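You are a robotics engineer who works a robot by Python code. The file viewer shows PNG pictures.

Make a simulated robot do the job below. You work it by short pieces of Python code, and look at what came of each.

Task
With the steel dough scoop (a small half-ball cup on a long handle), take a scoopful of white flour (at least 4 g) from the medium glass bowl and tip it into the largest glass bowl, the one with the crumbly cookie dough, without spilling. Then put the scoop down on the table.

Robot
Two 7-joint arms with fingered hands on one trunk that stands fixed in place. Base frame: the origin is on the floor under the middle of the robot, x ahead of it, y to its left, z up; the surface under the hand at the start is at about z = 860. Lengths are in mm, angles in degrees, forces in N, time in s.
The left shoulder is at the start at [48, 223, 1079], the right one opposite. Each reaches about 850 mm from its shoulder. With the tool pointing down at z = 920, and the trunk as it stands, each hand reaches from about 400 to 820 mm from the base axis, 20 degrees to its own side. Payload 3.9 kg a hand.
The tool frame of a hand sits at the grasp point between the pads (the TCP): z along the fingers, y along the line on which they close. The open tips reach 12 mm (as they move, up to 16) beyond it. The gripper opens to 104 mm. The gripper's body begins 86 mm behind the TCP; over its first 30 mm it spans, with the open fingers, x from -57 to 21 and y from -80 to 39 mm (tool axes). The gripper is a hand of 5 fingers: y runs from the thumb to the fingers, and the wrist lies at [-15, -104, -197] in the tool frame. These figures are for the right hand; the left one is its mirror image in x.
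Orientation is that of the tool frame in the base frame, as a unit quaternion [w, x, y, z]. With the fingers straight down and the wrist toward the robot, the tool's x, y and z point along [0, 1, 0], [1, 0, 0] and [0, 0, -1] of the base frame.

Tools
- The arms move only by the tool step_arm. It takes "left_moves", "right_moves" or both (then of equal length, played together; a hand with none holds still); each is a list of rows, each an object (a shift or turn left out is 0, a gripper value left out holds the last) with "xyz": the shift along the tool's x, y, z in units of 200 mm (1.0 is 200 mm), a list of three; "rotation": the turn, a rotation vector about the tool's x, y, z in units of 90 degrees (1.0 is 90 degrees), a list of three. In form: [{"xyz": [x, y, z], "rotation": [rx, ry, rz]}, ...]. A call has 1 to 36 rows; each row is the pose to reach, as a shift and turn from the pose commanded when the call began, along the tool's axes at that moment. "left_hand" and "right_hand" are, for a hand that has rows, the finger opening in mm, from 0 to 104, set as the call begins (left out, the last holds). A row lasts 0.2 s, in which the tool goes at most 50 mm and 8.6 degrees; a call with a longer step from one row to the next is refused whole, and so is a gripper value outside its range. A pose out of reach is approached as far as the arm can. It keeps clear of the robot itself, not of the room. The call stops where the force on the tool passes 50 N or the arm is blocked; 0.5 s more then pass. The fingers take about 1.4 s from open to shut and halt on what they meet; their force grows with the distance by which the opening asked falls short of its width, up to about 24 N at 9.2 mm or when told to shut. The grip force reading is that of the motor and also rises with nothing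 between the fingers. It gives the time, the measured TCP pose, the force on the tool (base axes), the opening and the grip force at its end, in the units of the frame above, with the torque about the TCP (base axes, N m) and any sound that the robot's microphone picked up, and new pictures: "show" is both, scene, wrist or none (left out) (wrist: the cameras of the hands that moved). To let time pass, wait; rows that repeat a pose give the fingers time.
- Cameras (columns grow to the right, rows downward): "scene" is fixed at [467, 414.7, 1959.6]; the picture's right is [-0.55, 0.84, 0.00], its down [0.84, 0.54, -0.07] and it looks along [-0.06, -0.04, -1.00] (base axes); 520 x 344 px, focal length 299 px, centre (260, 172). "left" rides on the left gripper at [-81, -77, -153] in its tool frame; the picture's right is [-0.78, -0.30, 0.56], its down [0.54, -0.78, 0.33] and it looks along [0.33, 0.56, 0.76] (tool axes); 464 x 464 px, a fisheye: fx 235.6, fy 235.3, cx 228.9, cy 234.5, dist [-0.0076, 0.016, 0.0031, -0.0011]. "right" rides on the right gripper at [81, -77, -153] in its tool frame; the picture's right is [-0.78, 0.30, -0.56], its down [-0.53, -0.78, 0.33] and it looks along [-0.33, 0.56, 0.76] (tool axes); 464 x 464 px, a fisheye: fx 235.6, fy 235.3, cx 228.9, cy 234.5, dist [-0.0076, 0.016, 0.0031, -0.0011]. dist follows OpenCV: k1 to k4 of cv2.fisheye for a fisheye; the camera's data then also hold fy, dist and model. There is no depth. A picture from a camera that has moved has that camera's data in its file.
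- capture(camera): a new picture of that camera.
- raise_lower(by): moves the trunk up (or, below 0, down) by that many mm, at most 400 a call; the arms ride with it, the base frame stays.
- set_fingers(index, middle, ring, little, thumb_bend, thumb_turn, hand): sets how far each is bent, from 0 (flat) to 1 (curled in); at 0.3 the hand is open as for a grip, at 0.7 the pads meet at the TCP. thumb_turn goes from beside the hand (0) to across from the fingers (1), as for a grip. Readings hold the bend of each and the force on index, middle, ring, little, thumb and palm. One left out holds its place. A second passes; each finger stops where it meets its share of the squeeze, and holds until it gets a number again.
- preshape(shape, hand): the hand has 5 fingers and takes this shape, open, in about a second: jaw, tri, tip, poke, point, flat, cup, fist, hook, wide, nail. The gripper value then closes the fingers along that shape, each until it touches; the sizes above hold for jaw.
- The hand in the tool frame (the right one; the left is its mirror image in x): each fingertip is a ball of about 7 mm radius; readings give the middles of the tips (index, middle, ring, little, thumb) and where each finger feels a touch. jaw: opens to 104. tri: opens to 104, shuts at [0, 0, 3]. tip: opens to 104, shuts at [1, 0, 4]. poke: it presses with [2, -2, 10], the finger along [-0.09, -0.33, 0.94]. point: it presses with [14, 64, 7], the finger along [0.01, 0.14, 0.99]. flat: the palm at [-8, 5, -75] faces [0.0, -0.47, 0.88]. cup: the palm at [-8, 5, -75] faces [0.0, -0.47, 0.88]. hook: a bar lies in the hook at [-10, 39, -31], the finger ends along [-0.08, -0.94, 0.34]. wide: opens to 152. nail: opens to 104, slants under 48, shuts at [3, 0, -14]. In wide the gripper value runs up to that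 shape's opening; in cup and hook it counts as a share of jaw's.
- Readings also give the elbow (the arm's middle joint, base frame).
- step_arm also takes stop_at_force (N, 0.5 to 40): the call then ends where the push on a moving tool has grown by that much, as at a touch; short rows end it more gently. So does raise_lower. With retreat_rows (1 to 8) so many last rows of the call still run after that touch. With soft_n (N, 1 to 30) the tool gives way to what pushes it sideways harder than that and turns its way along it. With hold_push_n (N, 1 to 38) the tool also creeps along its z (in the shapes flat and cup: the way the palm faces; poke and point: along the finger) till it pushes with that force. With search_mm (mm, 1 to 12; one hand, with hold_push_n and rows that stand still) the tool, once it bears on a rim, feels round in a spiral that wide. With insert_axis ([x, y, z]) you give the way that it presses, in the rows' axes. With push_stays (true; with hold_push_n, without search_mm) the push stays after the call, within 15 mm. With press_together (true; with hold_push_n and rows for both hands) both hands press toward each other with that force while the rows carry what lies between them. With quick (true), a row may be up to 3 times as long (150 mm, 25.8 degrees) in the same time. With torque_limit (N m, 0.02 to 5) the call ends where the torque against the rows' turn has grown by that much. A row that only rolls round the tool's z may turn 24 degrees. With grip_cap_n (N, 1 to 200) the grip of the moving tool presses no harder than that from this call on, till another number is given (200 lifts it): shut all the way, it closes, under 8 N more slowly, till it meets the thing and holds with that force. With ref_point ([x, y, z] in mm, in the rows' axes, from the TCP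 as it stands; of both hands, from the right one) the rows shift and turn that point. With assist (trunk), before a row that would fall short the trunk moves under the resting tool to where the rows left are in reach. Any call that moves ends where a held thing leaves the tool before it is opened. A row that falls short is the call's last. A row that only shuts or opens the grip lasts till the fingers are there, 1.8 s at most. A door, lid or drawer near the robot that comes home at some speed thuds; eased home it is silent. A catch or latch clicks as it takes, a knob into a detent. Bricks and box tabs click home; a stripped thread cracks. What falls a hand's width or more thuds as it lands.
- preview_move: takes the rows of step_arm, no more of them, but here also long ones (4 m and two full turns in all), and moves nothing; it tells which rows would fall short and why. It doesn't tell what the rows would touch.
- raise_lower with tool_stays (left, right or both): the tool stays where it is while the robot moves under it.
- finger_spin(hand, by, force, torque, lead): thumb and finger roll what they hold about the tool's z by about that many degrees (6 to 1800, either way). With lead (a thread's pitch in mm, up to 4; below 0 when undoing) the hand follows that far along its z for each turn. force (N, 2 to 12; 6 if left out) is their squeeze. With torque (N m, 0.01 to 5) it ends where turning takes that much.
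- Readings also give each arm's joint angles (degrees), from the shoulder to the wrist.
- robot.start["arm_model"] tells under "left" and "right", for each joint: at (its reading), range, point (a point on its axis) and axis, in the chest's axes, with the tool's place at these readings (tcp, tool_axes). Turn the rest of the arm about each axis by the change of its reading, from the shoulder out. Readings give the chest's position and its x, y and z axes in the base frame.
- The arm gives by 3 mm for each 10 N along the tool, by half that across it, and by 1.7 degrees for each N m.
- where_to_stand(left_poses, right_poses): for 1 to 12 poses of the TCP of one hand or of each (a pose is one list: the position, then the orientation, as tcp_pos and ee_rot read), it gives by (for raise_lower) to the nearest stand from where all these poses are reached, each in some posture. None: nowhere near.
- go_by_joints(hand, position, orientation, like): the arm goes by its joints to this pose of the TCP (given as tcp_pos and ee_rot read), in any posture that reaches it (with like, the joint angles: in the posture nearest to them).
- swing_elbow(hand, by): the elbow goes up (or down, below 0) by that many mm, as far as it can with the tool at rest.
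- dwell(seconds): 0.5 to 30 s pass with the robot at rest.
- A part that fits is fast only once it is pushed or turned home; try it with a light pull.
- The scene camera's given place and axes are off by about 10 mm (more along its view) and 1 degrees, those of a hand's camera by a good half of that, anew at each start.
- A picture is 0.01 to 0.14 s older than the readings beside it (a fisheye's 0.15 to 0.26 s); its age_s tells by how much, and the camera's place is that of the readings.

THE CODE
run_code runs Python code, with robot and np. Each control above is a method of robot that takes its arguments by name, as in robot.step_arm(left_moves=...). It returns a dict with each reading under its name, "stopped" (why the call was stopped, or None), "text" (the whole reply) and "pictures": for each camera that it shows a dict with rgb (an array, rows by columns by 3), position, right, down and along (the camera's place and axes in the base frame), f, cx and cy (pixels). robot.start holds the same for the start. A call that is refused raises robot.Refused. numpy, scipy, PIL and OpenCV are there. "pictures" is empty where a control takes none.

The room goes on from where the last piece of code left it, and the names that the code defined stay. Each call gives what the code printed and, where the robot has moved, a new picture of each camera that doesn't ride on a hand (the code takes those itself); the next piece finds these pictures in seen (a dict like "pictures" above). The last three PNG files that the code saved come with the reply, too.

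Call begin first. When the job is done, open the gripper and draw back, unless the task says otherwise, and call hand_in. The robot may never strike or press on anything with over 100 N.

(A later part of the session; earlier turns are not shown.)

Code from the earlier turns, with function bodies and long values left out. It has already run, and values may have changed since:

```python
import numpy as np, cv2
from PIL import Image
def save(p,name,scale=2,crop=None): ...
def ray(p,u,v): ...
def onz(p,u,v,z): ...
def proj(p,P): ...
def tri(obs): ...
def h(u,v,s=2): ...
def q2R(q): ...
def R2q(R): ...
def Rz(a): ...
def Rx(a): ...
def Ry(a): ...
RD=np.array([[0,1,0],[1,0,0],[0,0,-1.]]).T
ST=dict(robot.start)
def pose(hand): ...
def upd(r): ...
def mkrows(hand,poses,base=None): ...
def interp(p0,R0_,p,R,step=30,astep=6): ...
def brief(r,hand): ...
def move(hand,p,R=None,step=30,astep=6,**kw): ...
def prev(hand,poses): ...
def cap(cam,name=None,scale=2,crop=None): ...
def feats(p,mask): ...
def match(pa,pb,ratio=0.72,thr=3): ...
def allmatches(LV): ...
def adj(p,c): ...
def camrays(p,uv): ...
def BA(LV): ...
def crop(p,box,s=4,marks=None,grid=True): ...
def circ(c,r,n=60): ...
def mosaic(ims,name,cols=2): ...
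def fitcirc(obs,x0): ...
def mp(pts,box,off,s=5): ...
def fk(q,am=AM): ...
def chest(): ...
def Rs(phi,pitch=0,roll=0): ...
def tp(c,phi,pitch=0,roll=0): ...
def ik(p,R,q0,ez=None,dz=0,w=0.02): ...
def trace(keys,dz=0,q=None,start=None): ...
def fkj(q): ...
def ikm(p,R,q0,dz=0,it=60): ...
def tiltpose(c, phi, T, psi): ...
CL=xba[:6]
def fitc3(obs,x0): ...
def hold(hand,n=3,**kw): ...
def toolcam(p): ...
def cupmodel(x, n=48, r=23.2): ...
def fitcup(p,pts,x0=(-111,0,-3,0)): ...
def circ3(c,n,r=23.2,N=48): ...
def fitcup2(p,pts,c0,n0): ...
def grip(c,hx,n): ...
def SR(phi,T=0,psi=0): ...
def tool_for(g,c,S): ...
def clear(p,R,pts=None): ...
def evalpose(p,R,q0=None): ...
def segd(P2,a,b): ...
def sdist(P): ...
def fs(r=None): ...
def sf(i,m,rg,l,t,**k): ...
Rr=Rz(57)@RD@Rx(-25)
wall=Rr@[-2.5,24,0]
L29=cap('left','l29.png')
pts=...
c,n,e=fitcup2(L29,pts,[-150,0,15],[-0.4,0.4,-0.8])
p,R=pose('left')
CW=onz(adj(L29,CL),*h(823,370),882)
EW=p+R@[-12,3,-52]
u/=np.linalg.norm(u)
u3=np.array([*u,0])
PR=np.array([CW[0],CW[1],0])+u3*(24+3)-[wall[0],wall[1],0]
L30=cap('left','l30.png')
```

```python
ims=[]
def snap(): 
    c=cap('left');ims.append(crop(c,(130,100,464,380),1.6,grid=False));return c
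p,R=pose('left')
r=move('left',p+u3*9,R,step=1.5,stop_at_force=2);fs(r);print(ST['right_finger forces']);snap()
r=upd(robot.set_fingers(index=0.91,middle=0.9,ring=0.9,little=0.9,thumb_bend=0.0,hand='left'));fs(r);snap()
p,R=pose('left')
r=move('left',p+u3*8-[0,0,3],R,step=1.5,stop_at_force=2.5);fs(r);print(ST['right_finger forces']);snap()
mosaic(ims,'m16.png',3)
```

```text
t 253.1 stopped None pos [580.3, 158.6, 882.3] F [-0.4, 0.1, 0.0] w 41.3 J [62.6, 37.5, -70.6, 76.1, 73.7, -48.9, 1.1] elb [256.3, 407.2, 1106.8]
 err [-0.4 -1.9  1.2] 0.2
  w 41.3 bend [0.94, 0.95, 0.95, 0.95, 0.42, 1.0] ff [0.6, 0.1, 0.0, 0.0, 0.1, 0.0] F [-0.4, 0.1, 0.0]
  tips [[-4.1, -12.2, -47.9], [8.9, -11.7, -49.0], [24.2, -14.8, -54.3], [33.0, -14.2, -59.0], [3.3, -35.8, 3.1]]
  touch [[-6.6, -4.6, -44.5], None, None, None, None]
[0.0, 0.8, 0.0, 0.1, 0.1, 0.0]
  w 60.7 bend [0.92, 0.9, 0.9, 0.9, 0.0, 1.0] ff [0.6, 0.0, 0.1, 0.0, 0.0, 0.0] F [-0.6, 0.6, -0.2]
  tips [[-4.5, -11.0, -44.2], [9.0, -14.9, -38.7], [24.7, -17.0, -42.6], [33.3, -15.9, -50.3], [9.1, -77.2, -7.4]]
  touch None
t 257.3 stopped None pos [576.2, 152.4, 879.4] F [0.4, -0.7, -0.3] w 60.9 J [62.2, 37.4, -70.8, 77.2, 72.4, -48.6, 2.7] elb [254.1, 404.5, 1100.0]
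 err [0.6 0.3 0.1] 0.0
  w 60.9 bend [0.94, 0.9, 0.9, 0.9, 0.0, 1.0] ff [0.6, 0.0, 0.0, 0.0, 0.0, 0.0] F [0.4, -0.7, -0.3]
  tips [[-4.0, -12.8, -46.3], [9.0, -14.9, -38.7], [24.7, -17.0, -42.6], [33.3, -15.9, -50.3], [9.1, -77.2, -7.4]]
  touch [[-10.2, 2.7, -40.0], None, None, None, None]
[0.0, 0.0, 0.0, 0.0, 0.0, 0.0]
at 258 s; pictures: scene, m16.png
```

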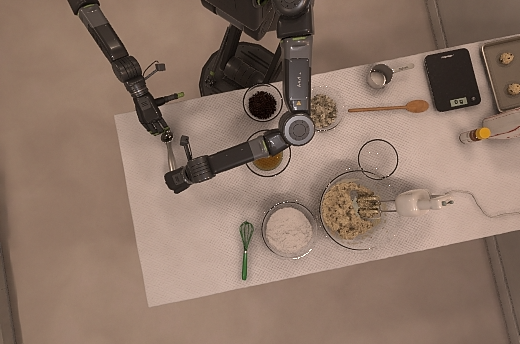

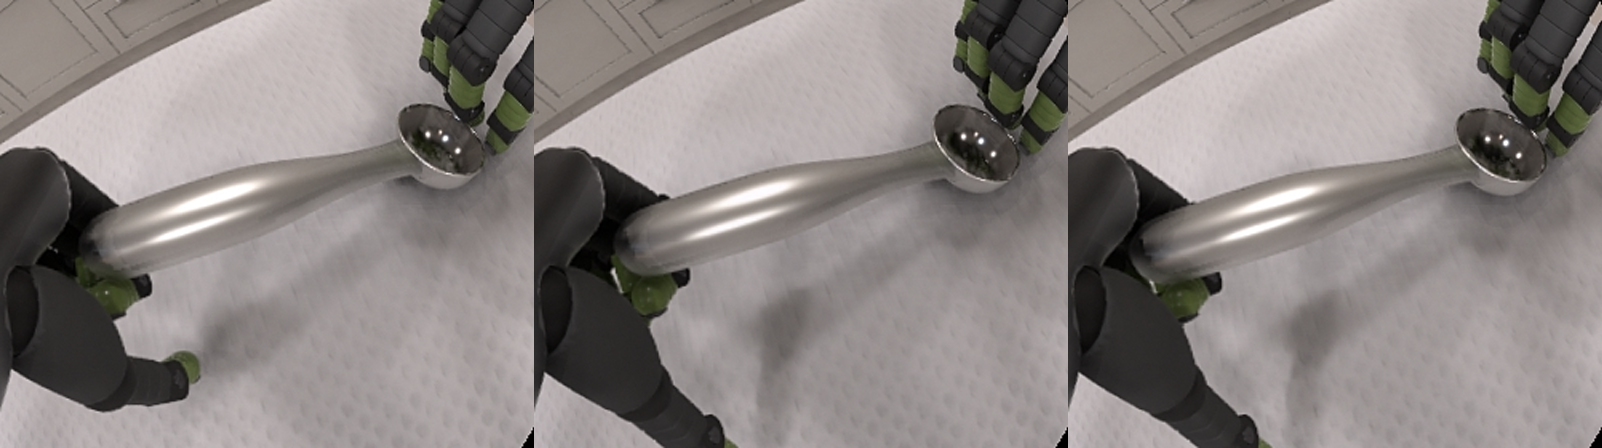

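```python
ims=[]
r=upd(robot.set_fingers(thumb_turn=0.65,hand='left'));fs(r);c=snap()
KT=np.array([-6,3,-50.]);p,R=pose('left');K=p+R@KT
CW=onz(adj(L30,CL),*h(825,370),882)+u3*6
Ln=np.linalg.norm(K-CW);PH=np.degrees(np.arctan2(*(CW-K)[1::-1]));print(K,CW,Ln,PH)
def slide(L,zk,pitch,step=2,f=3):
    uu=Rz(PH)@[1,0,0];K=CW-uu*np.sqrt(L**2-(zk-CW[2])**2);K[2]=zk;R=Rs(PH,pitch)
    r=move('left',K-R@KT,R,step=step,astep=1,stop_at_force=f);fs(r);print('  right',ST['right_finger forces']);return snap()
slide(Ln-5,915,2)
slide(Ln-12,905,6)
mosaic(ims,'m17.png',3)
```

```text
w 70.0 bend [0.92, 0.9, 0.9, 0.9, 0.0, 0.79] ff [1.5, 0.0, 0.0, 0.0, 0.1, 0.0] F [0.6, 0.4, -0.5]
  tips [[-3.3, -7.0, -43.5], [9.0, -14.9, -38.7], [24.7, -17.0, -42.6], [33.3, -15.9, -50.3], [-32.8, -80.4, -12.2]]
  touch [[-6.1, -0.7, -44.1], None, None, None, None]
[578.072 150.176 929.864] [489.743  34.866 882.   ] 152.93606596109595 -127.45208981596573
t 262.1 stopped None pos [578.7, 158.1, 862.9] F [0.4, 0.2, -0.8] w 69.6 J [61.8, 37.1, -73.3, 78.7, 64.1, -47.1, 3.1] elb [253.8, 405.8, 1100.4]
 err [-1.1  0.8 -2.3] 0.2
  w 69.6 bend [0.92, 0.9, 0.9, 0.9, 0.0, 0.67] ff [1.6, 0.0, 0.0, 0.0, 0.1, 0.1] F [0.4, 0.2, -0.8]
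  tips [[-3.1, -12.1, -44.8], [9.0, -14.9, -38.7], [24.7, -17.0, -42.6], [33.3, -15.9, -50.3], [-52.0, -76.8, -18.7]]
  touch [[-4.8, -5.3, -42.2], None, None, None, None]
  right [0.0, 0.0, 0.1, 0.1, 0.0, 0.0]
t 264.1 stopped None pos [578.2, 155.2, 858.6] F [1.0, 0.9, 0.2] w 69.4 J [61.6, 36.4, -74.5, 80.4, 57.5, -47.5, 7.0] elb [257.5, 401.0, 1095.6]
 err [-0.5 -0.8  2.7] 0.2
  w 69.4 bend [0.92, 0.9, 0.9, 0.9, 0.0, 0.67] ff [0.9, 0.0, 0.1, 0.1, 0.0, 0.0] F [1.0, 0.9, 0.2]
  tips [[-4.8, -13.1, -42.8], [9.0, -14.9, -38.7], [24.7, -17.0, -42.6], [33.3, -15.9, -50.3], [-52.0, -76.8, -18.7]]
  touch [[-1.5, -8.1, -43.6], None, None, None, None]
  right [0.1, 0.6, 0.0, 0.0, 0.0, 0.1]
at 264 s; pictures: scene, m17.png
```

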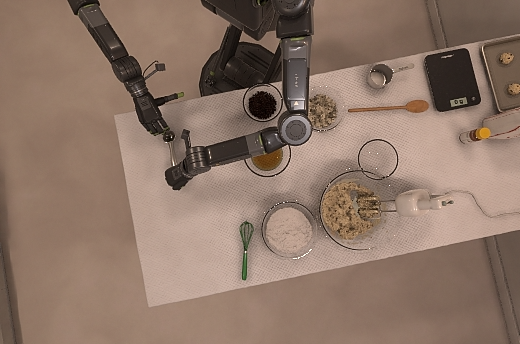

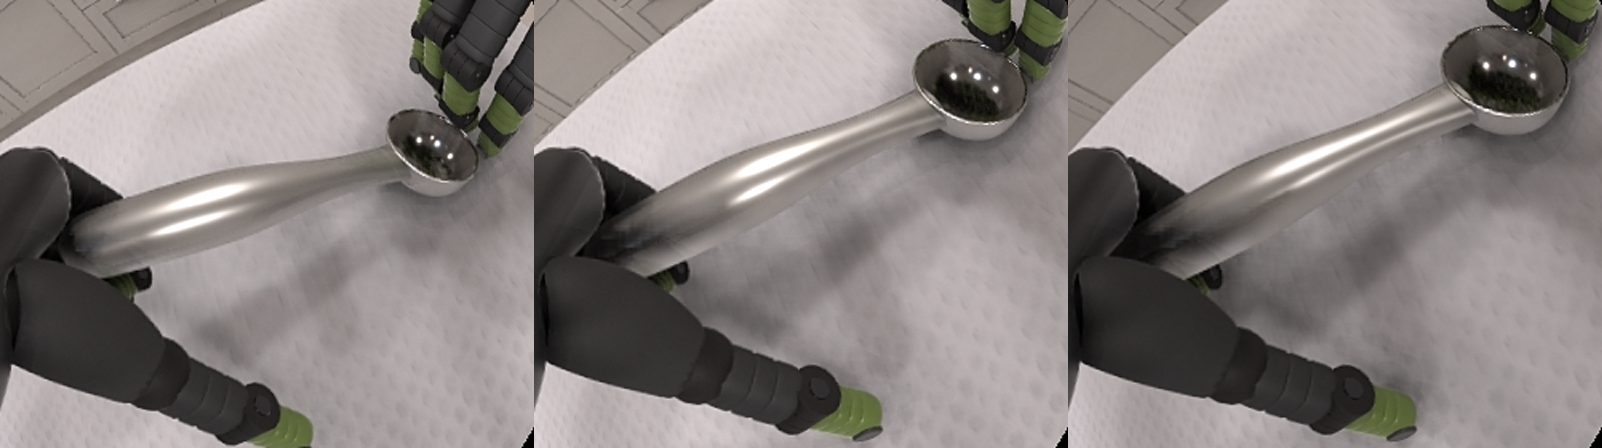

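```python
ims=[]
r=upd(robot.set_fingers(index=0.88,middle=0.875,ring=0.865,little=0.86,thumb_turn=0.5,hand='left'));fs(r);c=snap()
slide(Ln-26,906,7)
slide(Ln-40,906,7)
c=slide(Ln-54,906,7)
mosaic(ims,'m18.png',2)
```

```text
w 74.2 bend [0.85, 0.87, 0.85, 0.86, 0.11, 0.46] ff [0.4, 0.0, 0.1, 0.0, 0.0, 0.1] F [0.2, 0.5, -0.4]
  tips [[-4.6, -12.0, -29.6], [9.0, -14.0, -33.1], [24.1, -16.0, -33.5], [32.7, -13.9, -42.2], [-72.6, -70.2, -28.6]]
  touch [[-8.8, 10.5, -34.9], None, None, None, None]
t 267.5 stopped None pos [569.1, 145.2, 858.2] F [0.7, 0.6, -0.7] w 72.3 J [60.8, 36.3, -74.7, 83.5, 53.4, -48.4, 11.1] elb [255.0, 403.8, 1095.0]
 err [-1.4 -0.   1.1] 0.2
  w 72.3 bend [0.87, 0.87, 0.85, 0.86, 0.09, 0.46] ff [0.5, 0.0, 0.1, 0.0, 0.0, 0.1] F [0.7, 0.6, -0.7]
  tips [[-2.7, -16.4, -31.0], [9.0, -14.0, -33.1], [24.1, -16.0, -33.5], [32.7, -13.9, -42.2], [-72.6, -70.2, -28.6]]
  touch [[-7.9, 7.2, -36.1], None, None, None, None]
  right [0.0, 0.4, 0.0, 0.0, 0.0, 0.0]
t 269.8 stopped None pos [562.7, 134.4, 856.7] F [0.3, 0.0, -0.9] w 72.4 J [60.4, 35.6, -74.8, 84.8, 51.2, -49.5, 13.4] elb [257.5, 397.1, 1091.5]
 err [ 0.9  0.5 -0.4] 0.2
  w 72.4 bend [0.88, 0.87, 0.86, 0.86, 0.07, 0.47] ff [0.0, 0.0, 0.0, 0.2, 0.0, 0.0] F [0.3, 0.0, -0.9]
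  tips [[-4.1, -16.0, -33.4], [9.0, -14.0, -33.1], [24.1, -16.0, -33.5], [33.2, -12.1, -41.9], [-72.0, -70.5, -29.5]]
  touch None
  right [0.1, 0.2, 0.0, 0.0, 0.1, 0.1]
t 271.9 stopped None pos [552.8, 120.7, 857.9] F [0.8, 0.1, 1.2] w 72.8 J [60.0, 34.9, -75.0, 87.5, 48.1, -51.7, 16.9] elb [256.9, 397.3, 1086.5]
 err [-0.3 -1.8  0.8] 0.6
  w 72.8 bend [0.88, 0.87, 0.86, 0.86, 0.06, 0.47] ff [0.0, 0.1, 0.0, 0.3, 0.0, 0.0] F [0.8, 0.1, 1.2]
  tips [[-4.1, -16.0, -33.4], [9.0, -14.0, -33.1], [24.1, -16.0, -33.5], [34.3, -16.7, -40.2], [-72.0, -70.5, -29.5]]
  touch None
  right [0.1, 0.2, 0.1, 0.0, 0.0, 0.0]
at 272 s; pictures: scene, m18.png
```

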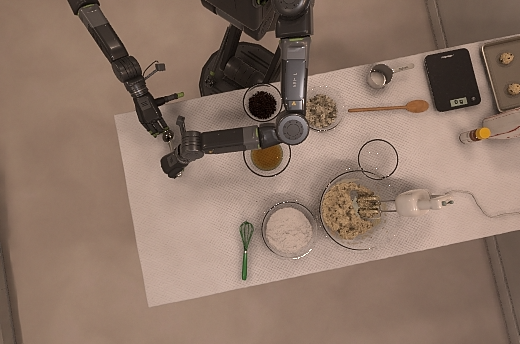

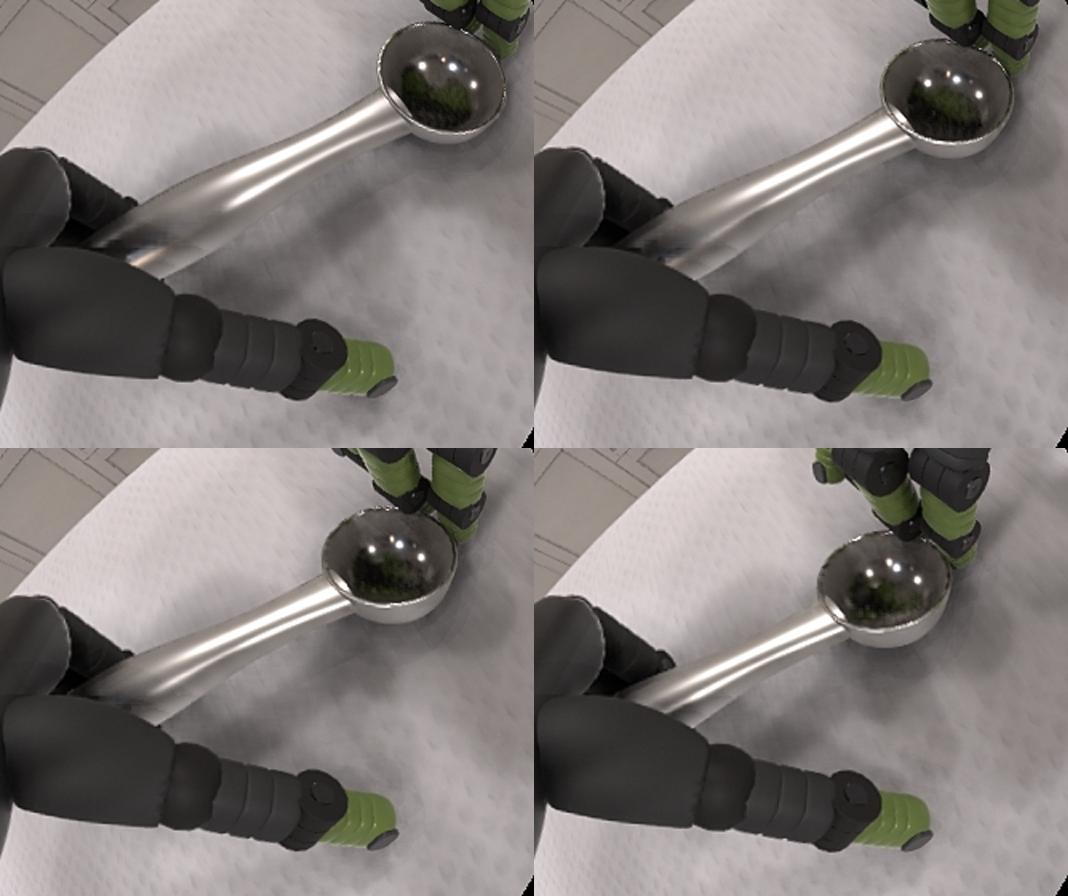

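```python
ims=[]
for b in (0.9,0.93,1.0):
    r=upd(robot.set_fingers(index=b,middle=b,ring=b,little=b,hand='left'));fs(r);c=snap()
r=upd(robot.dwell(seconds=2));fs(r);print(r['left_mean force'],r['right_finger forces']);L31=snap()
mosaic(ims,'m19.png',2)
```

```text
w 72.2 bend [0.9, 0.9, 0.9, 0.9, 0.06, 0.47] ff [0.0, 0.0, 0.0, 0.6, 0.1, 0.1] F [-0.1, -0.1, -1.5]
  tips [[-5.4, -15.8, -37.6], [8.7, -14.7, -38.9], [23.9, -16.9, -43.8], [32.9, -14.5, -49.6], [-72.0, -70.5, -29.5]]
  touch [None, None, None, [45.5, 10.5, -63.4], None]
  w 74.7 bend [0.93, 0.93, 0.92, 0.91, 0.05, 0.47] ff [0.4, 0.1, 0.0, 0.2, 0.1, 0.0] F [-0.4, 0.6, -1.0]
  tips [[-4.2, -14.8, -45.0], [9.0, -13.0, -45.5], [23.9, -15.8, -49.5], [34.1, -12.3, -52.2], [-71.3, -71.7, -29.6]]
  touch [[-6.6, -12.0, -50.8], None, None, None, None]
  w 78.1 bend [0.96, 0.98, 0.97, 0.96, 0.05, 0.47] ff [1.6, 7.1, 6.8, 9.8, 0.0, 14.4] F [0.4, 3.8, 0.0]
  tips [[-3.4, -11.1, -50.9], [9.4, -10.0, -53.7], [24.0, -13.2, -59.9], [34.4, -13.6, -61.5], [-71.3, -71.7, -29.6]]
  touch [[-5.2, -9.1, -56.8], [9.7, -8.2, -58.0], [25.5, -11.2, -61.3], [33.2, -10.7, -63.5], None]
  w 78.0 bend [0.97, 0.98, 0.98, 0.98, 0.05, 0.47] ff [1.2, 7.0, 9.0, 14.2, 0.0, 22.9] F [1.1, 2.1, -0.9]
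  tips [[-4.3, -12.5, -53.2], [9.1, -9.0, -55.5], [24.4, -12.4, -60.5], [36.4, -12.9, -62.5], [-71.3, -71.7, -29.6]]
  touch [[-9.7, 17.6, -60.4], [9.1, -6.0, -57.7], [24.3, -9.8, -63.2], [34.7, -10.8, -66.0], None]
[-0.3, 3.61, 0.06] [0.0, 2.9, 0.0, 0.0, 0.0, 0.0]
at 278 s; pictures: scene, m19.png
```

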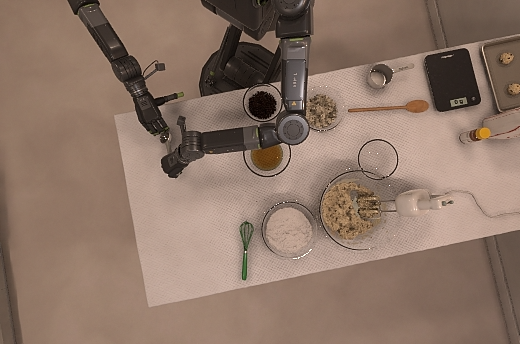

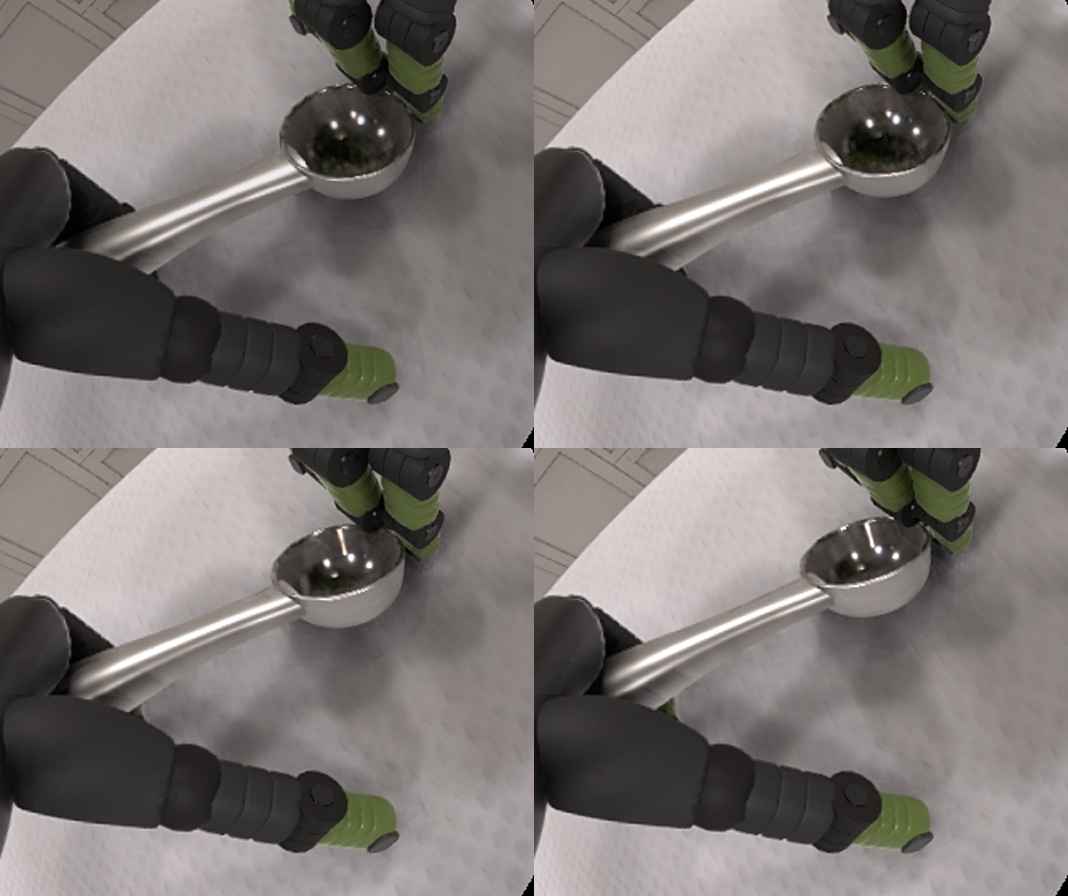

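```python
ims=[]
pr,Rr=pose('right')
move('right',pr+u3*35+[0,0,5],Rr,step=8);snap()
move('right',pr+u3*110+[0,0,110],Rr,step=25);snap()
r=upd(robot.preshape(shape='fist',hand='right'));print('fist',r['right_bend'],r['right_fingertips'])
for tt,tb in ((0.7,0.6),(0.7,0.8),(0.5,0.6),(0.5,0.8),(0.3,0.6),(0.3,0.8),(0.3,1.0),(0,1.0),(0,0.7)):
    r=upd(robot.set_fingers(thumb_bend=tb,thumb_turn=tt,hand='right'));print(tt,tb,r['right_bend'][4:],r['right_fingertips'][4],r['right_finger forces'])
fs(r);L32=snap()
mosaic(ims,'m20.png',3)
```

```text
t 279.1 stopped None pos [439.9, -25.5, 876.0] F [0.1, 0.0, 0.2] w 123.7 J [56.7, 45.2, -87.8, 107.7, -146.6, 16.8, -150.2] elb [219.3, -441.5, 1091.4]
 err [ 0.6  1.8 -2.1] 0.2
t 280.8 stopped None pos [392.5, -88.6, 981.8] F [0.4, 1.0, -0.6] w 123.7 J [74.5, 63.6, -94.6, 127.5, -131.7, 19.4, -152.9] elb [170.8, -509.5, 1180.1]
 err [-1.8 -1.3 -1.3] 0.2
fist [0.99, 0.97, 0.98, 0.96, 0.87, 0.65] [[6.0, -6.0, -56.7], [-10.6, -8.1, -52.0], [-25.1, -9.4, -59.7], [-38.0, -10.8, -61.3], [21.0, 21.0, -18.6]]
0.7 0.6 [0.4, 0.73] [39.4, -17.8, -3.7] [0.0, 0.0, 0.0, 0.1, 0.1, 0.1]
0.7 0.8 [0.85, 0.76] [31.6, 11.5, -11.3] [0.1, 0.0, 0.0, 0.1, 0.0, 0.1]
0.5 0.6 [0.38, 0.55] [59.9, -16.5, -14.2] [0.1, 0.1, 0.0, 0.0, 0.0, 0.0]
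0.5 0.8 [0.85, 0.56] [47.8, 14.7, -20.2] [0.0, 0.0, 0.0, 0.0, 0.0, 0.0]
0.3 0.6 [0.39, 0.36] [77.2, -8.5, -31.8] [0.0, 0.1, 0.1, 0.0, 0.0, 0.0]
0.3 0.8 [0.84, 0.34] [64.3, 18.4, -30.3] [0.0, 0.0, 0.1, 0.0, 0.1, 0.0]
0.3 1.0 [1.0, 0.19] [36.7, 39.5, -42.8] [0.0, 0.1, 0.0, 0.0, 0.0, 0.1]
0 1.0 [1.0, 0.1] [40.2, 42.3, -53.1] [0.0, 0.0, 0.0, 0.0, 0.0, 0.0]
0 0.7 [0.74, 0.06] [89.9, 15.1, -59.7] [0.0, 0.0, 0.0, 0.0, 0.1, 0.0]
  w 78.9 bend [0.97, 1.0, 0.99, 0.98, 0.03, 0.47] ff [4.2, 8.4, 9.1, 16.9, 0.0, 23.8] F [-0.5, 0.2, 0.1]
  tips [[-4.1, -11.3, -52.4], [9.4, -7.7, -56.9], [24.4, -11.3, -61.6], [34.9, -11.6, -63.5], [-72.0, -71.8, -31.2]]
  touch [[-9.2, 18.6, -62.6], [9.8, -4.7, -59.6], [25.6, -9.6, -63.9], [34.4, -9.7, -66.2], None]
at 292 s; pictures: scene, m20.png
```

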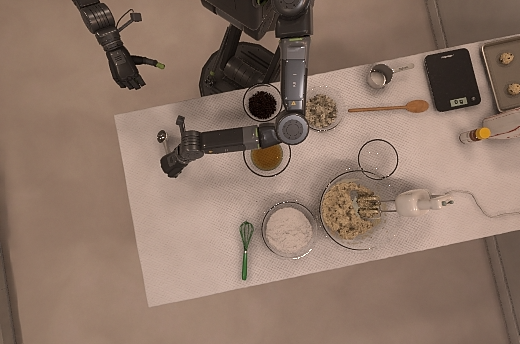

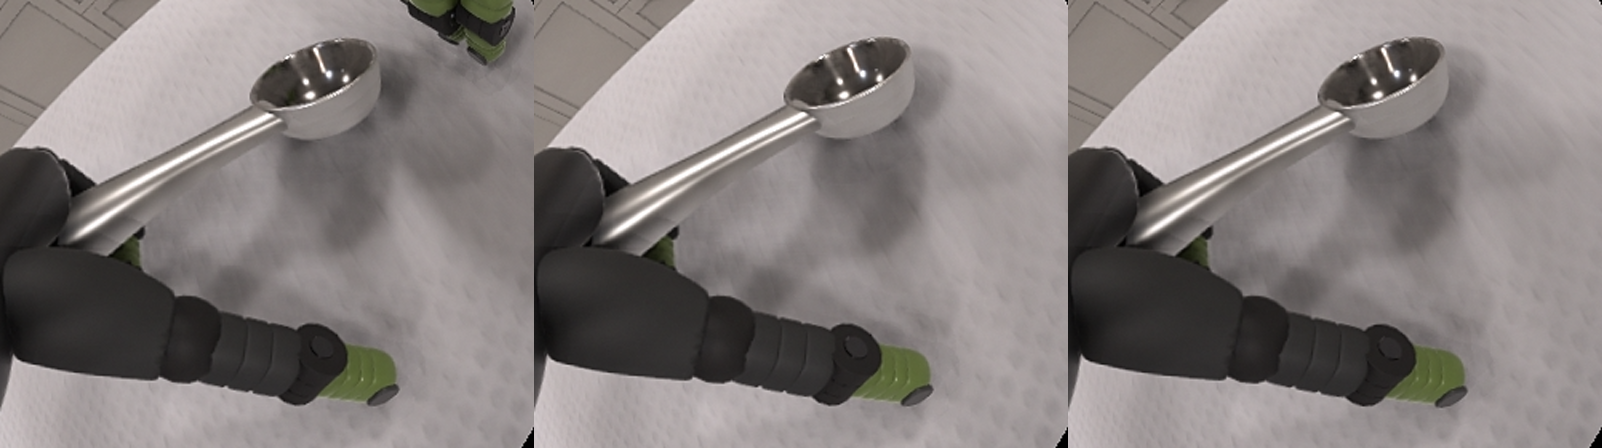

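```python
p,R=pose('left');move('left',p+[0,0,35],R,step=8)
r=upd(robot.set_fingers(thumb_bend=0.3,thumb_turn=0.7,hand='left'))
r=upd(robot.set_fingers(thumb_bend=0.7,thumb_turn=0.7,hand='left'));fs(r)
r=upd(robot.set_fingers(thumb_bend=0.86,thumb_turn=0.7,hand='left'));fs(r)
r=upd(robot.dwell(seconds=2));fs(r)
L33=cap('left','l33.png')
Image.fromarray(crop(L33,(270,105,390,205),9)).save('m21.png')
```

```text
t 293.3 stopped None pos [552.8, 119.8, 892.1] F [0.3, -0.4, -0.8] w 78.9 J [63.1, 36.0, -74.5, 90.4, 50.4, -55.2, 17.4] elb [262.5, 398.7, 1104.9]
 err [ 0.3  0.9 -1.5] 0.1
  w 48.3 bend [0.97, 1.0, 1.0, 0.99, 0.36, 0.75] ff [2.8, 9.9, 12.1, 18.7, 0.1, 31.8] F [-0.1, -0.4, -0.7]
  tips [[-4.1, -11.3, -52.4], [9.2, -7.9, -57.8], [25.2, -11.9, -62.4], [35.8, -13.1, -65.2], [-37.8, -15.0, -0.3]]
  touch [[-10.3, 17.8, -63.2], [9.0, -4.8, -60.6], [24.4, -9.1, -65.5], [36.4, -11.4, -67.0], None]
  w 42.5 bend [0.97, 1.0, 1.0, 0.99, 0.9, 0.76] ff [1.8, 13.1, 13.3, 20.6, 0.0, 39.1] F [-0.5, 0.9, -1.1]
  tips [[-3.7, -9.9, -53.0], [8.4, -7.7, -58.7], [24.6, -12.0, -63.1], [37.3, -13.2, -66.0], [-33.3, 11.2, -9.3]]
  touch [[-9.8, 18.2, -62.4], [9.1, -6.2, -61.4], [26.7, -9.7, -65.7], [35.9, -11.6, -67.7], None]
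  w 42.0 bend [0.97, 1.0, 1.0, 0.99, 0.89, 0.76] ff [1.8, 13.1, 13.3, 21.0, 0.1, 39.0] F [0.7, 0.1, -1.8]
  tips [[-3.7, -9.9, -53.0], [8.4, -7.7, -58.7], [26.8, -12.9, -62.5], [36.5, -13.9, -66.7], [-32.6, 12.9, -10.7]]
  touch [[-9.4, 18.0, -63.4], [8.5, -5.5, -61.5], [26.4, -9.4, -66.2], [37.0, -11.3, -68.4], None]
at 299 s; pictures: scene, l33.png, m21.png
```

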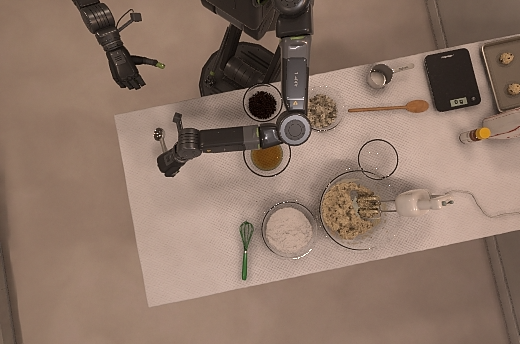

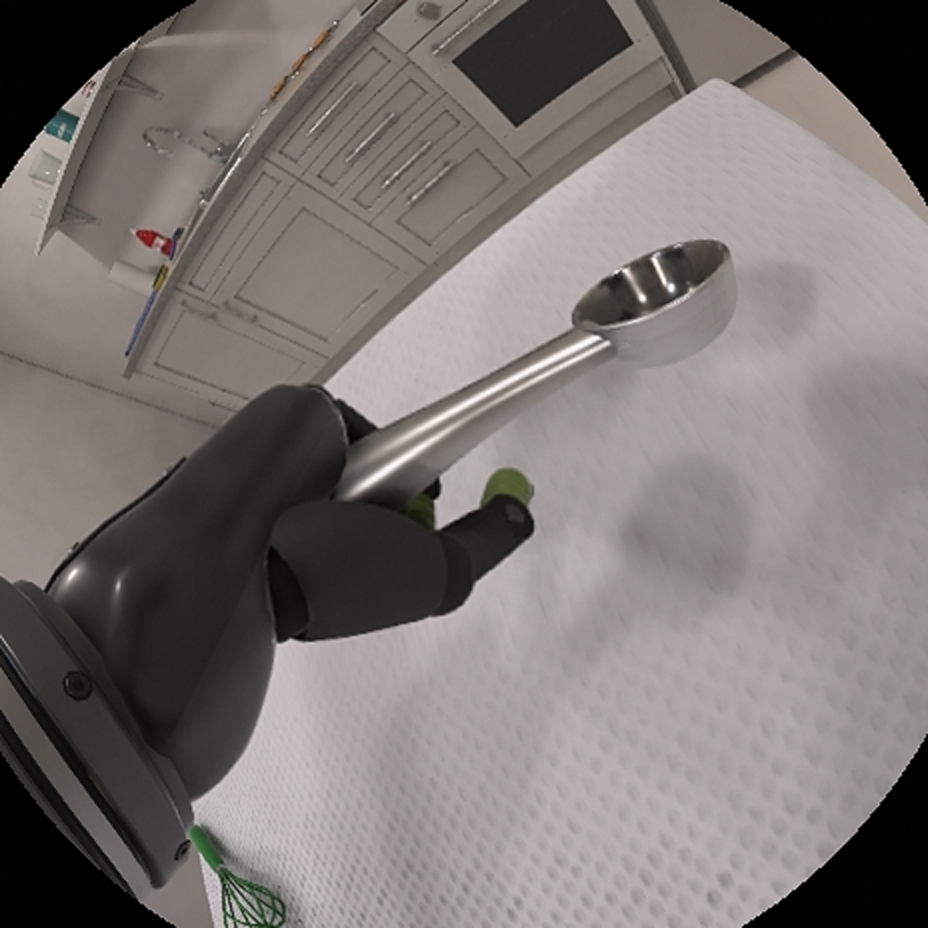

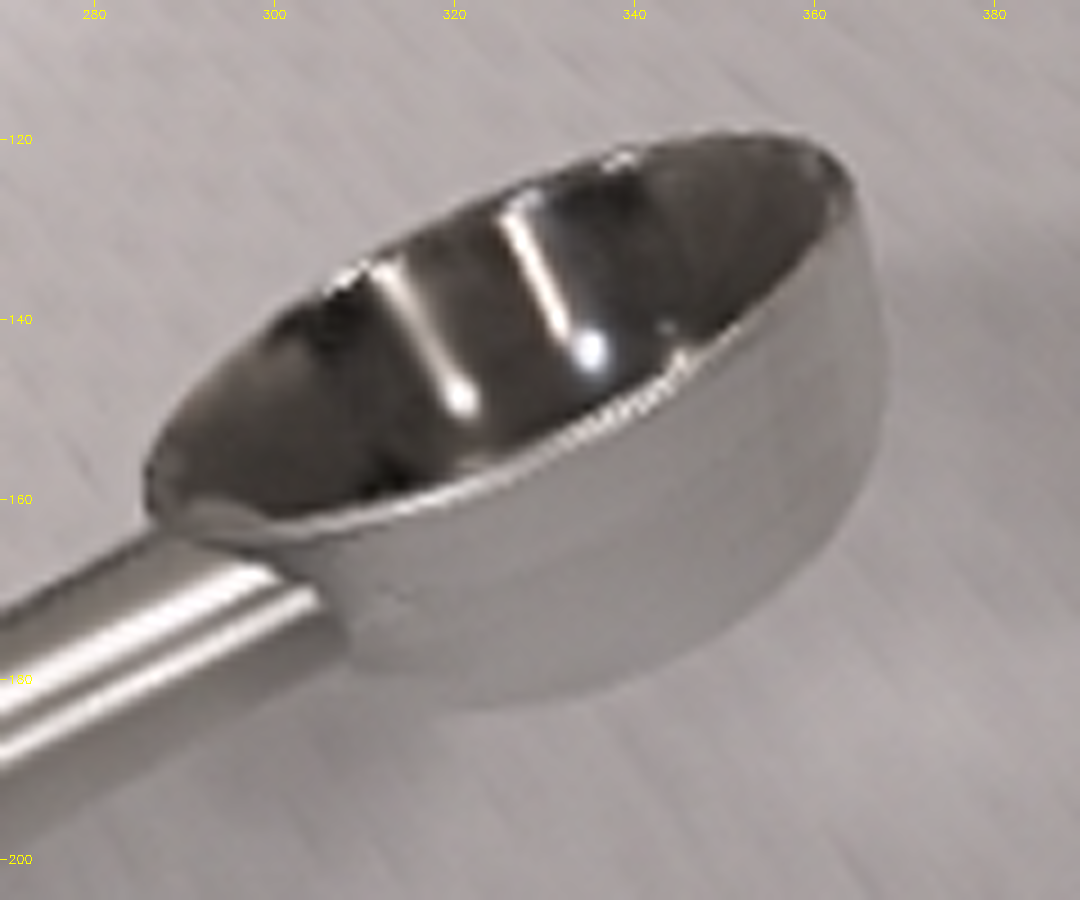

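```python
pts=mp([(146,485),(175,420),(260,330),(390,250),(520,188),(640,147),(740,131),(815,145),(853,190),(820,255),(740,335),(640,410),(520,470),(400,515),(290,540),(190,538)],(270,105),(0,0),9)
c,n,e=fitcup2(L33,pts,[-100,20,-40],[-0.2,0.5,-0.85]);print(c,n,e)
hx=c-np.array([15,4,-61.]);hx/=np.linalg.norm(hx);print(hx,hx@n)
g=grip(c,hx,n);print(g)
print('rho',np.degrees(np.arctan2(-n[1],-n[2])))
```

```text
[-105.716   15.834  -55.286] [-0.059  0.481 -0.875] 0.32
[-0.994  0.097  0.047] 0.06477269433471852
(array([-105.716,   15.834,  -55.286]), array([[-0.994,  0.108,  0.005],
       [ 0.097,  0.874,  0.475],
       [ 0.047,  0.473, -0.88 ]]))
rho -28.78355862348244
at 299 s; pictures: none, as the robot has not moved
```

```python
r=upd(robot.preshape(shape='hook',hand='right'));print('hook',r['right_bend'],r['right_fingertips'])
r=hold('right',6,right_hand=0);print('hook shut',r['right_bend'],r['right_fingertips'])
r=upd(robot.set_fingers(index=0.97,middle=0.97,ring=0.97,little=0.97,hand='right'));print(r['right_bend'],r['right_fingertips'])
for tt,tb in ((0,0),(0.5,0.3),(1,0.3),(1,0.7),(1,0.85),(1,1),(0.85,1),(0.7,1),(0.55,1),(0.4,1)):
    r=upd(robot.set_fingers(thumb_bend=tb,thumb_turn=tt,hand='right'));r=upd(robot.dwell(seconds=0.5));print(tt,tb,r['right_bend'][4:],r['right_fingertips'][4],r['right_finger forces'])
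fs(r);L34=cap('left')
mosaic([crop(x,(270,105,390,205),6) for x in (L33,L34)],'m22.png')
```

```text
hook [0.56, 0.49, 0.56, 0.61, 0.34, 0.14] [[8.0, 36.4, -14.9], [-11.2, 40.1, -8.7], [-27.1, 33.5, -15.8], [-47.9, 26.0, -28.7], [49.3, 49.8, -42.1]]
hook shut [1.0, 1.0, 0.99, 0.97, 0.8, 0.13] [[7.9, 2.1, -59.7], [-9.5, 1.5, -59.9], [-26.7, -0.8, -62.3], [-44.0, -1.5, -64.1], [39.0, 52.1, -43.0]]
[0.97, 0.97, 0.97, 0.97, 0.8, 0.13] [[5.3, -8.2, -54.2], [-9.6, -10.5, -53.7], [-23.3, -13.6, -58.1], [-37.4, -12.6, -62.1], [39.0, 52.1, -43.0]]
0 0 [0.0, 0.06] [106.8, -45.6, -90.3] [0.0, 0.1, 0.1, 0.0, 0.1, 0.0]
0.5 0.3 [0.34, 0.49] [71.5, -54.8, -21.1] [0.0, 0.1, 0.1, 0.0, 0.0, 0.0]
1 0.3 [0.34, 1.0] [1.0, -60.2, 1.7] [0.0, 0.0, 0.1, 0.0, 0.1, 0.0]
1 0.7 [0.75, 0.99] [0.1, -6.6, 2.2] [0.0, 0.1, 0.1, 0.0, 0.0, 0.1]
1 0.85 [0.82, 0.98] [4.5, 10.0, -6.2] [0.1, 0.0, 0.0, 0.0, 0.0, 0.1]
1 1 [0.85, 0.96] [5.6, 15.0, -12.4] [0.0, 0.0, 0.0, 0.0, 0.1, 0.1]
0.85 1 [0.9, 0.85] [19.4, 22.2, -18.8] [0.1, 0.0, 0.1, 0.1, 0.0, 0.0]
0.7 1 [0.98, 0.79] [23.8, 30.7, -30.6] [0.1, 0.0, 0.0, 0.0, 0.1, 0.0]
0.55 1 [0.99, 0.78] [25.2, 32.2, -32.0] [0.0, 0.0, 0.1, 0.0, 0.0, 0.0]
0.4 1 [0.99, 0.78] [25.2, 32.2, -32.0] [0.0, 0.1, 0.0, 0.0, 0.0, 0.1]
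  w 42.0 bend [0.97, 1.0, 1.0, 0.99, 0.89, 0.76] ff [1.8, 13.1, 13.5, 20.9, 0.0, 38.9] F [0.7, -0.7, -0.5]
  tips [[-3.7, -9.9, -53.0], [8.4, -7.7, -58.7], [26.8, -12.9, -62.5], [36.5, -13.9, -66.7], [-32.6, 12.9, -10.7]]
  touch [[-10.8, 18.6, -63.2], [9.0, -6.4, -61.4], [25.8, -10.1, -65.4], [36.2, -11.6, -67.3], None]
at 322 s; pictures: scene, m22.png
```

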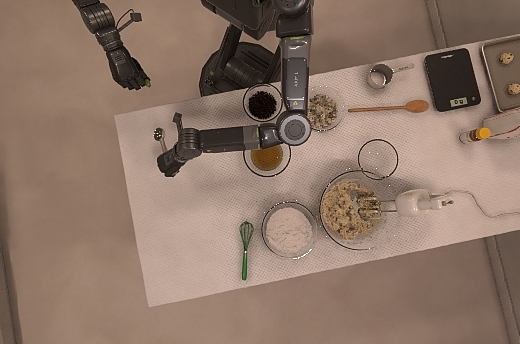

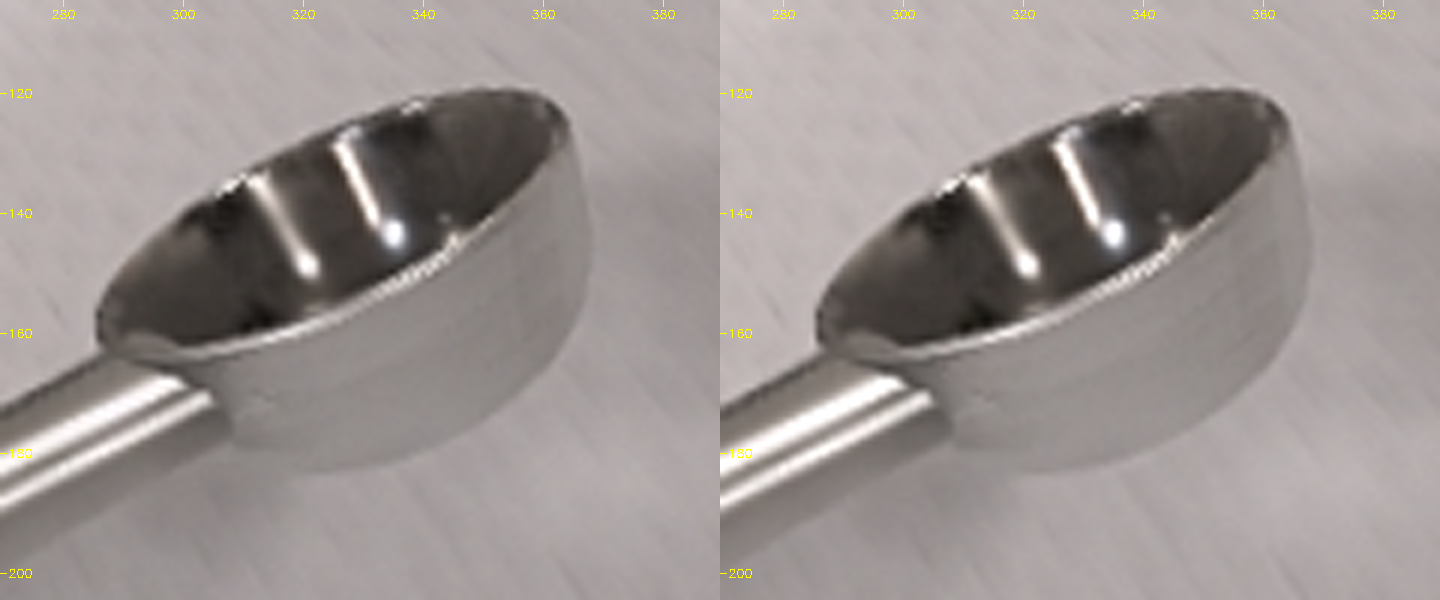

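```python
r=upd(robot.set_fingers(thumb_bend=0.97,thumb_turn=0.66,hand='left'));r=upd(robot.dwell(seconds=1));fs(r)
L35=cap('left','l35.png')
upd(robot.set_fingers(thumb_bend=0.3,thumb_turn=1,hand='right'));upd(robot.preshape(shape='jaw',hand='right'))
Rr=Rz(50)@RD@Rx(-40)
move('right',[560,-170,1040],Rr)
def sp(c,phi,T=0,psi=0): return tool_for(g,c,SR(phi,T,psi))
n_=n/np.linalg.norm(n);g=grip(c,hx-n_*(hx@n_),n_);print(g)
move('left',*sp([540,60,1030],225),step=20)
R10=cap('right');R10['tl']=pose('left')
save(R10,'r10.png')
```

```text
w 37.2 bend [0.97, 1.0, 0.99, 0.98, 1.0, 0.76] ff [1.9, 8.6, 10.6, 19.5, 0.1, 31.1] F [-0.1, -0.1, -0.8]
  tips [[-3.7, -9.9, -53.0], [10.1, -7.7, -57.0], [25.4, -10.9, -62.1], [35.6, -12.1, -63.9], [-26.7, 31.6, -30.8]]
  touch [[-10.0, 17.7, -62.9], [9.2, -4.8, -61.4], [25.0, -9.3, -64.2], [35.4, -10.0, -67.0], None]
t 328.3 stopped None pos [560.9, -172.4, 1042.4] F [-0.9, -0.5, 0.0] w 98.2 J [103.5, 56.2, -126.1, 96.5, -131.2, -18.0, -138.2] elb [205.3, -487.1, 1256.6]
 err [ 0.9 -2.4  2.4] 0.3
(array([-105.716,   15.834,  -55.286]), array([[-0.992,  0.108, -0.059],
       [ 0.066,  0.874,  0.481],
       [ 0.104,  0.473, -0.875]]))
t 330.4 stopped None pos [628.8, 118.0, 965.7] F [-0.1, 0.8, -0.8] w 37.2 J [57.6, 35.6, -56.6, 71.3, 102.8, -36.6, -42.9] elb [248.8, 400.5, 1085.1]
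 err [ 1.2  3.9 -2. ] 0.3
at 330 s; pictures: scene, l35.png, r10.png
```

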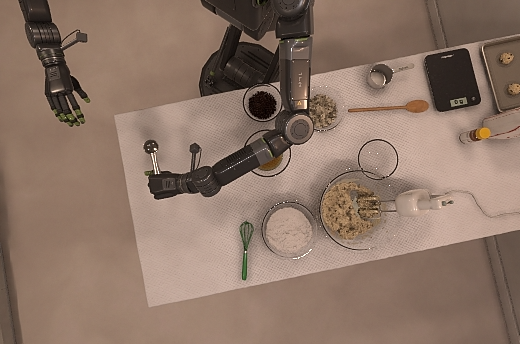

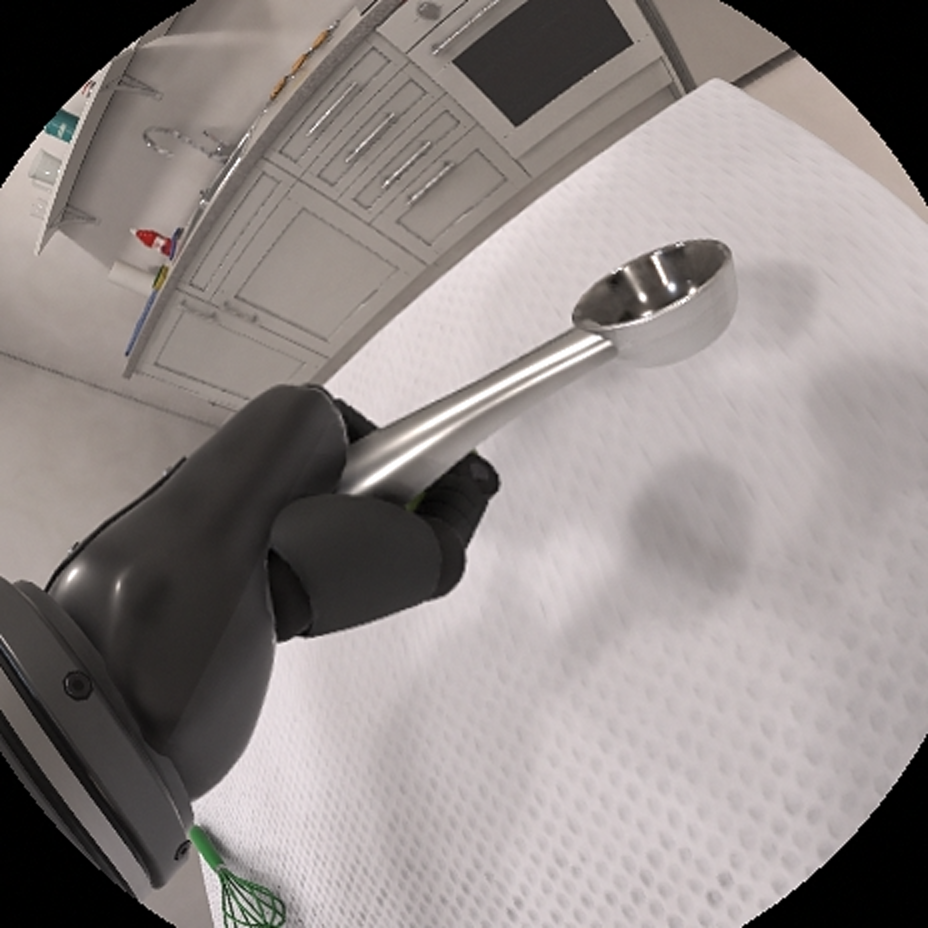

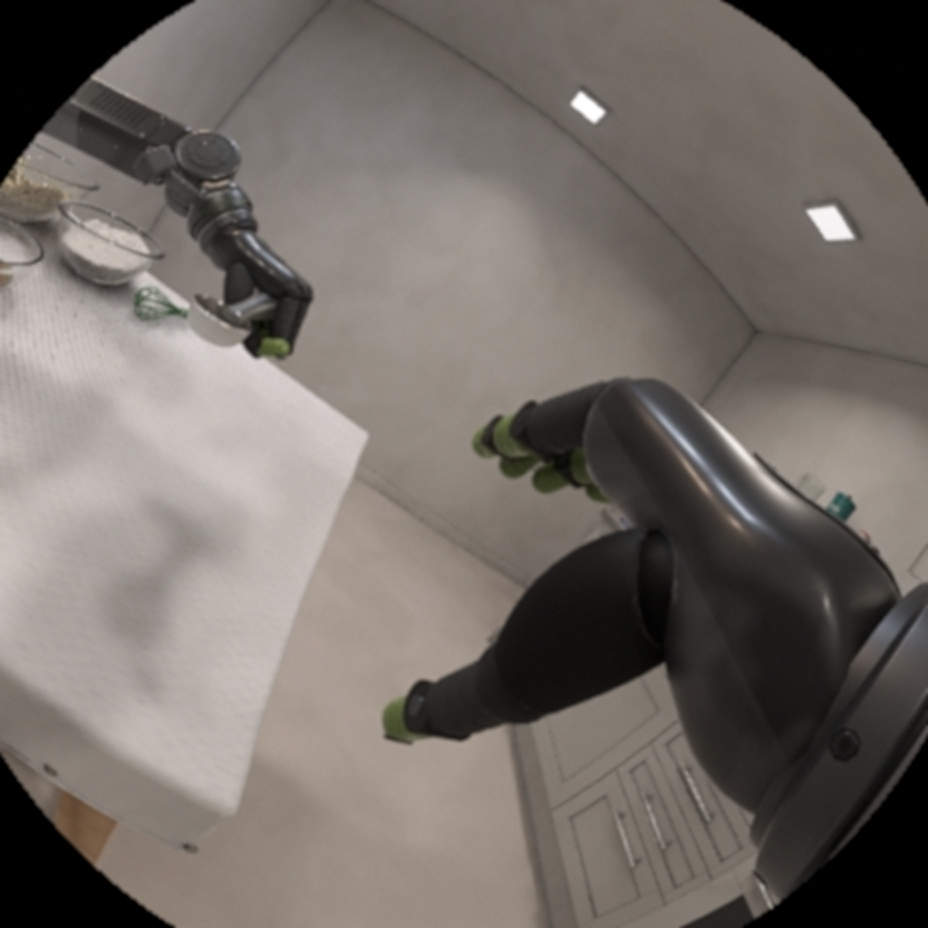

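```python
HS=np.array([[-26.7,31.6,-30.8,8],[-31,16,-20,9],[-29,3,-24,9],[-26,-12,-32,11],[-18,-24,-52,14],[-8,-33,-75,16]]
 +[[x,y,z+dz,r] for x,dz in ((-5,0),(10,0),(26,-4),(40,-10)) for y,z,r in ((-6,-35,8),(5,-30,8),(18,-29,9),(24,-50,10),(28,-75,12),(-9,-55,8))]
 +[[x,y,z,r] for x in (-5,20,40) for y,z,r in ((8,-92,16),(-12,-108,19))]+[[15,-35,-122,28],[15,-55,-140,36],[15,-80,-165,38],[15,-104,-197,50],[-87,-87,-167,22],[-50,-85,-165,12]],float)
def drawmodel(pic,tl,box,s):
    p,R=tl;im=crop(pic,box,s,[(circ3(p+R@g[0],R@g[1][:,2]),(255,0,0))])
    for x,y,z,r in HS:
        P=p+R@[x,y,z];u,v=proj(pic,P)[0];rr=r/np.linalg.norm(P-pic['position'])*236*s*1.05
        cv2.circle(im,(int((u-box[0]+.5)*s),int((v-box[1]+.5)*s)),int(rr),(0,255,255),1)
    return im
move('left',*sp([530,30,1060],200),step=20)
R11=cap('right');R11['tl']=pose('left')
mosaic([drawmodel(R10,R10['tl'],(50,50,190,200),6),drawmodel(R11,R11['tl'],(50,30,210,180),6)],'m23.png')
```

```text
t 331.9 stopped None pos [631.2, 41.2, 997.9] F [-0.9, -0.5, -1.7] w 37.2 J [67.9, 16.9, -51.4, 43.1, 113.8, -64.5, -69.8] elb [308.2, 302.8, 1115.4]
 err [-1.1 -0.8  0.2] 0.2
at 332 s; pictures: scene, m23.png
```

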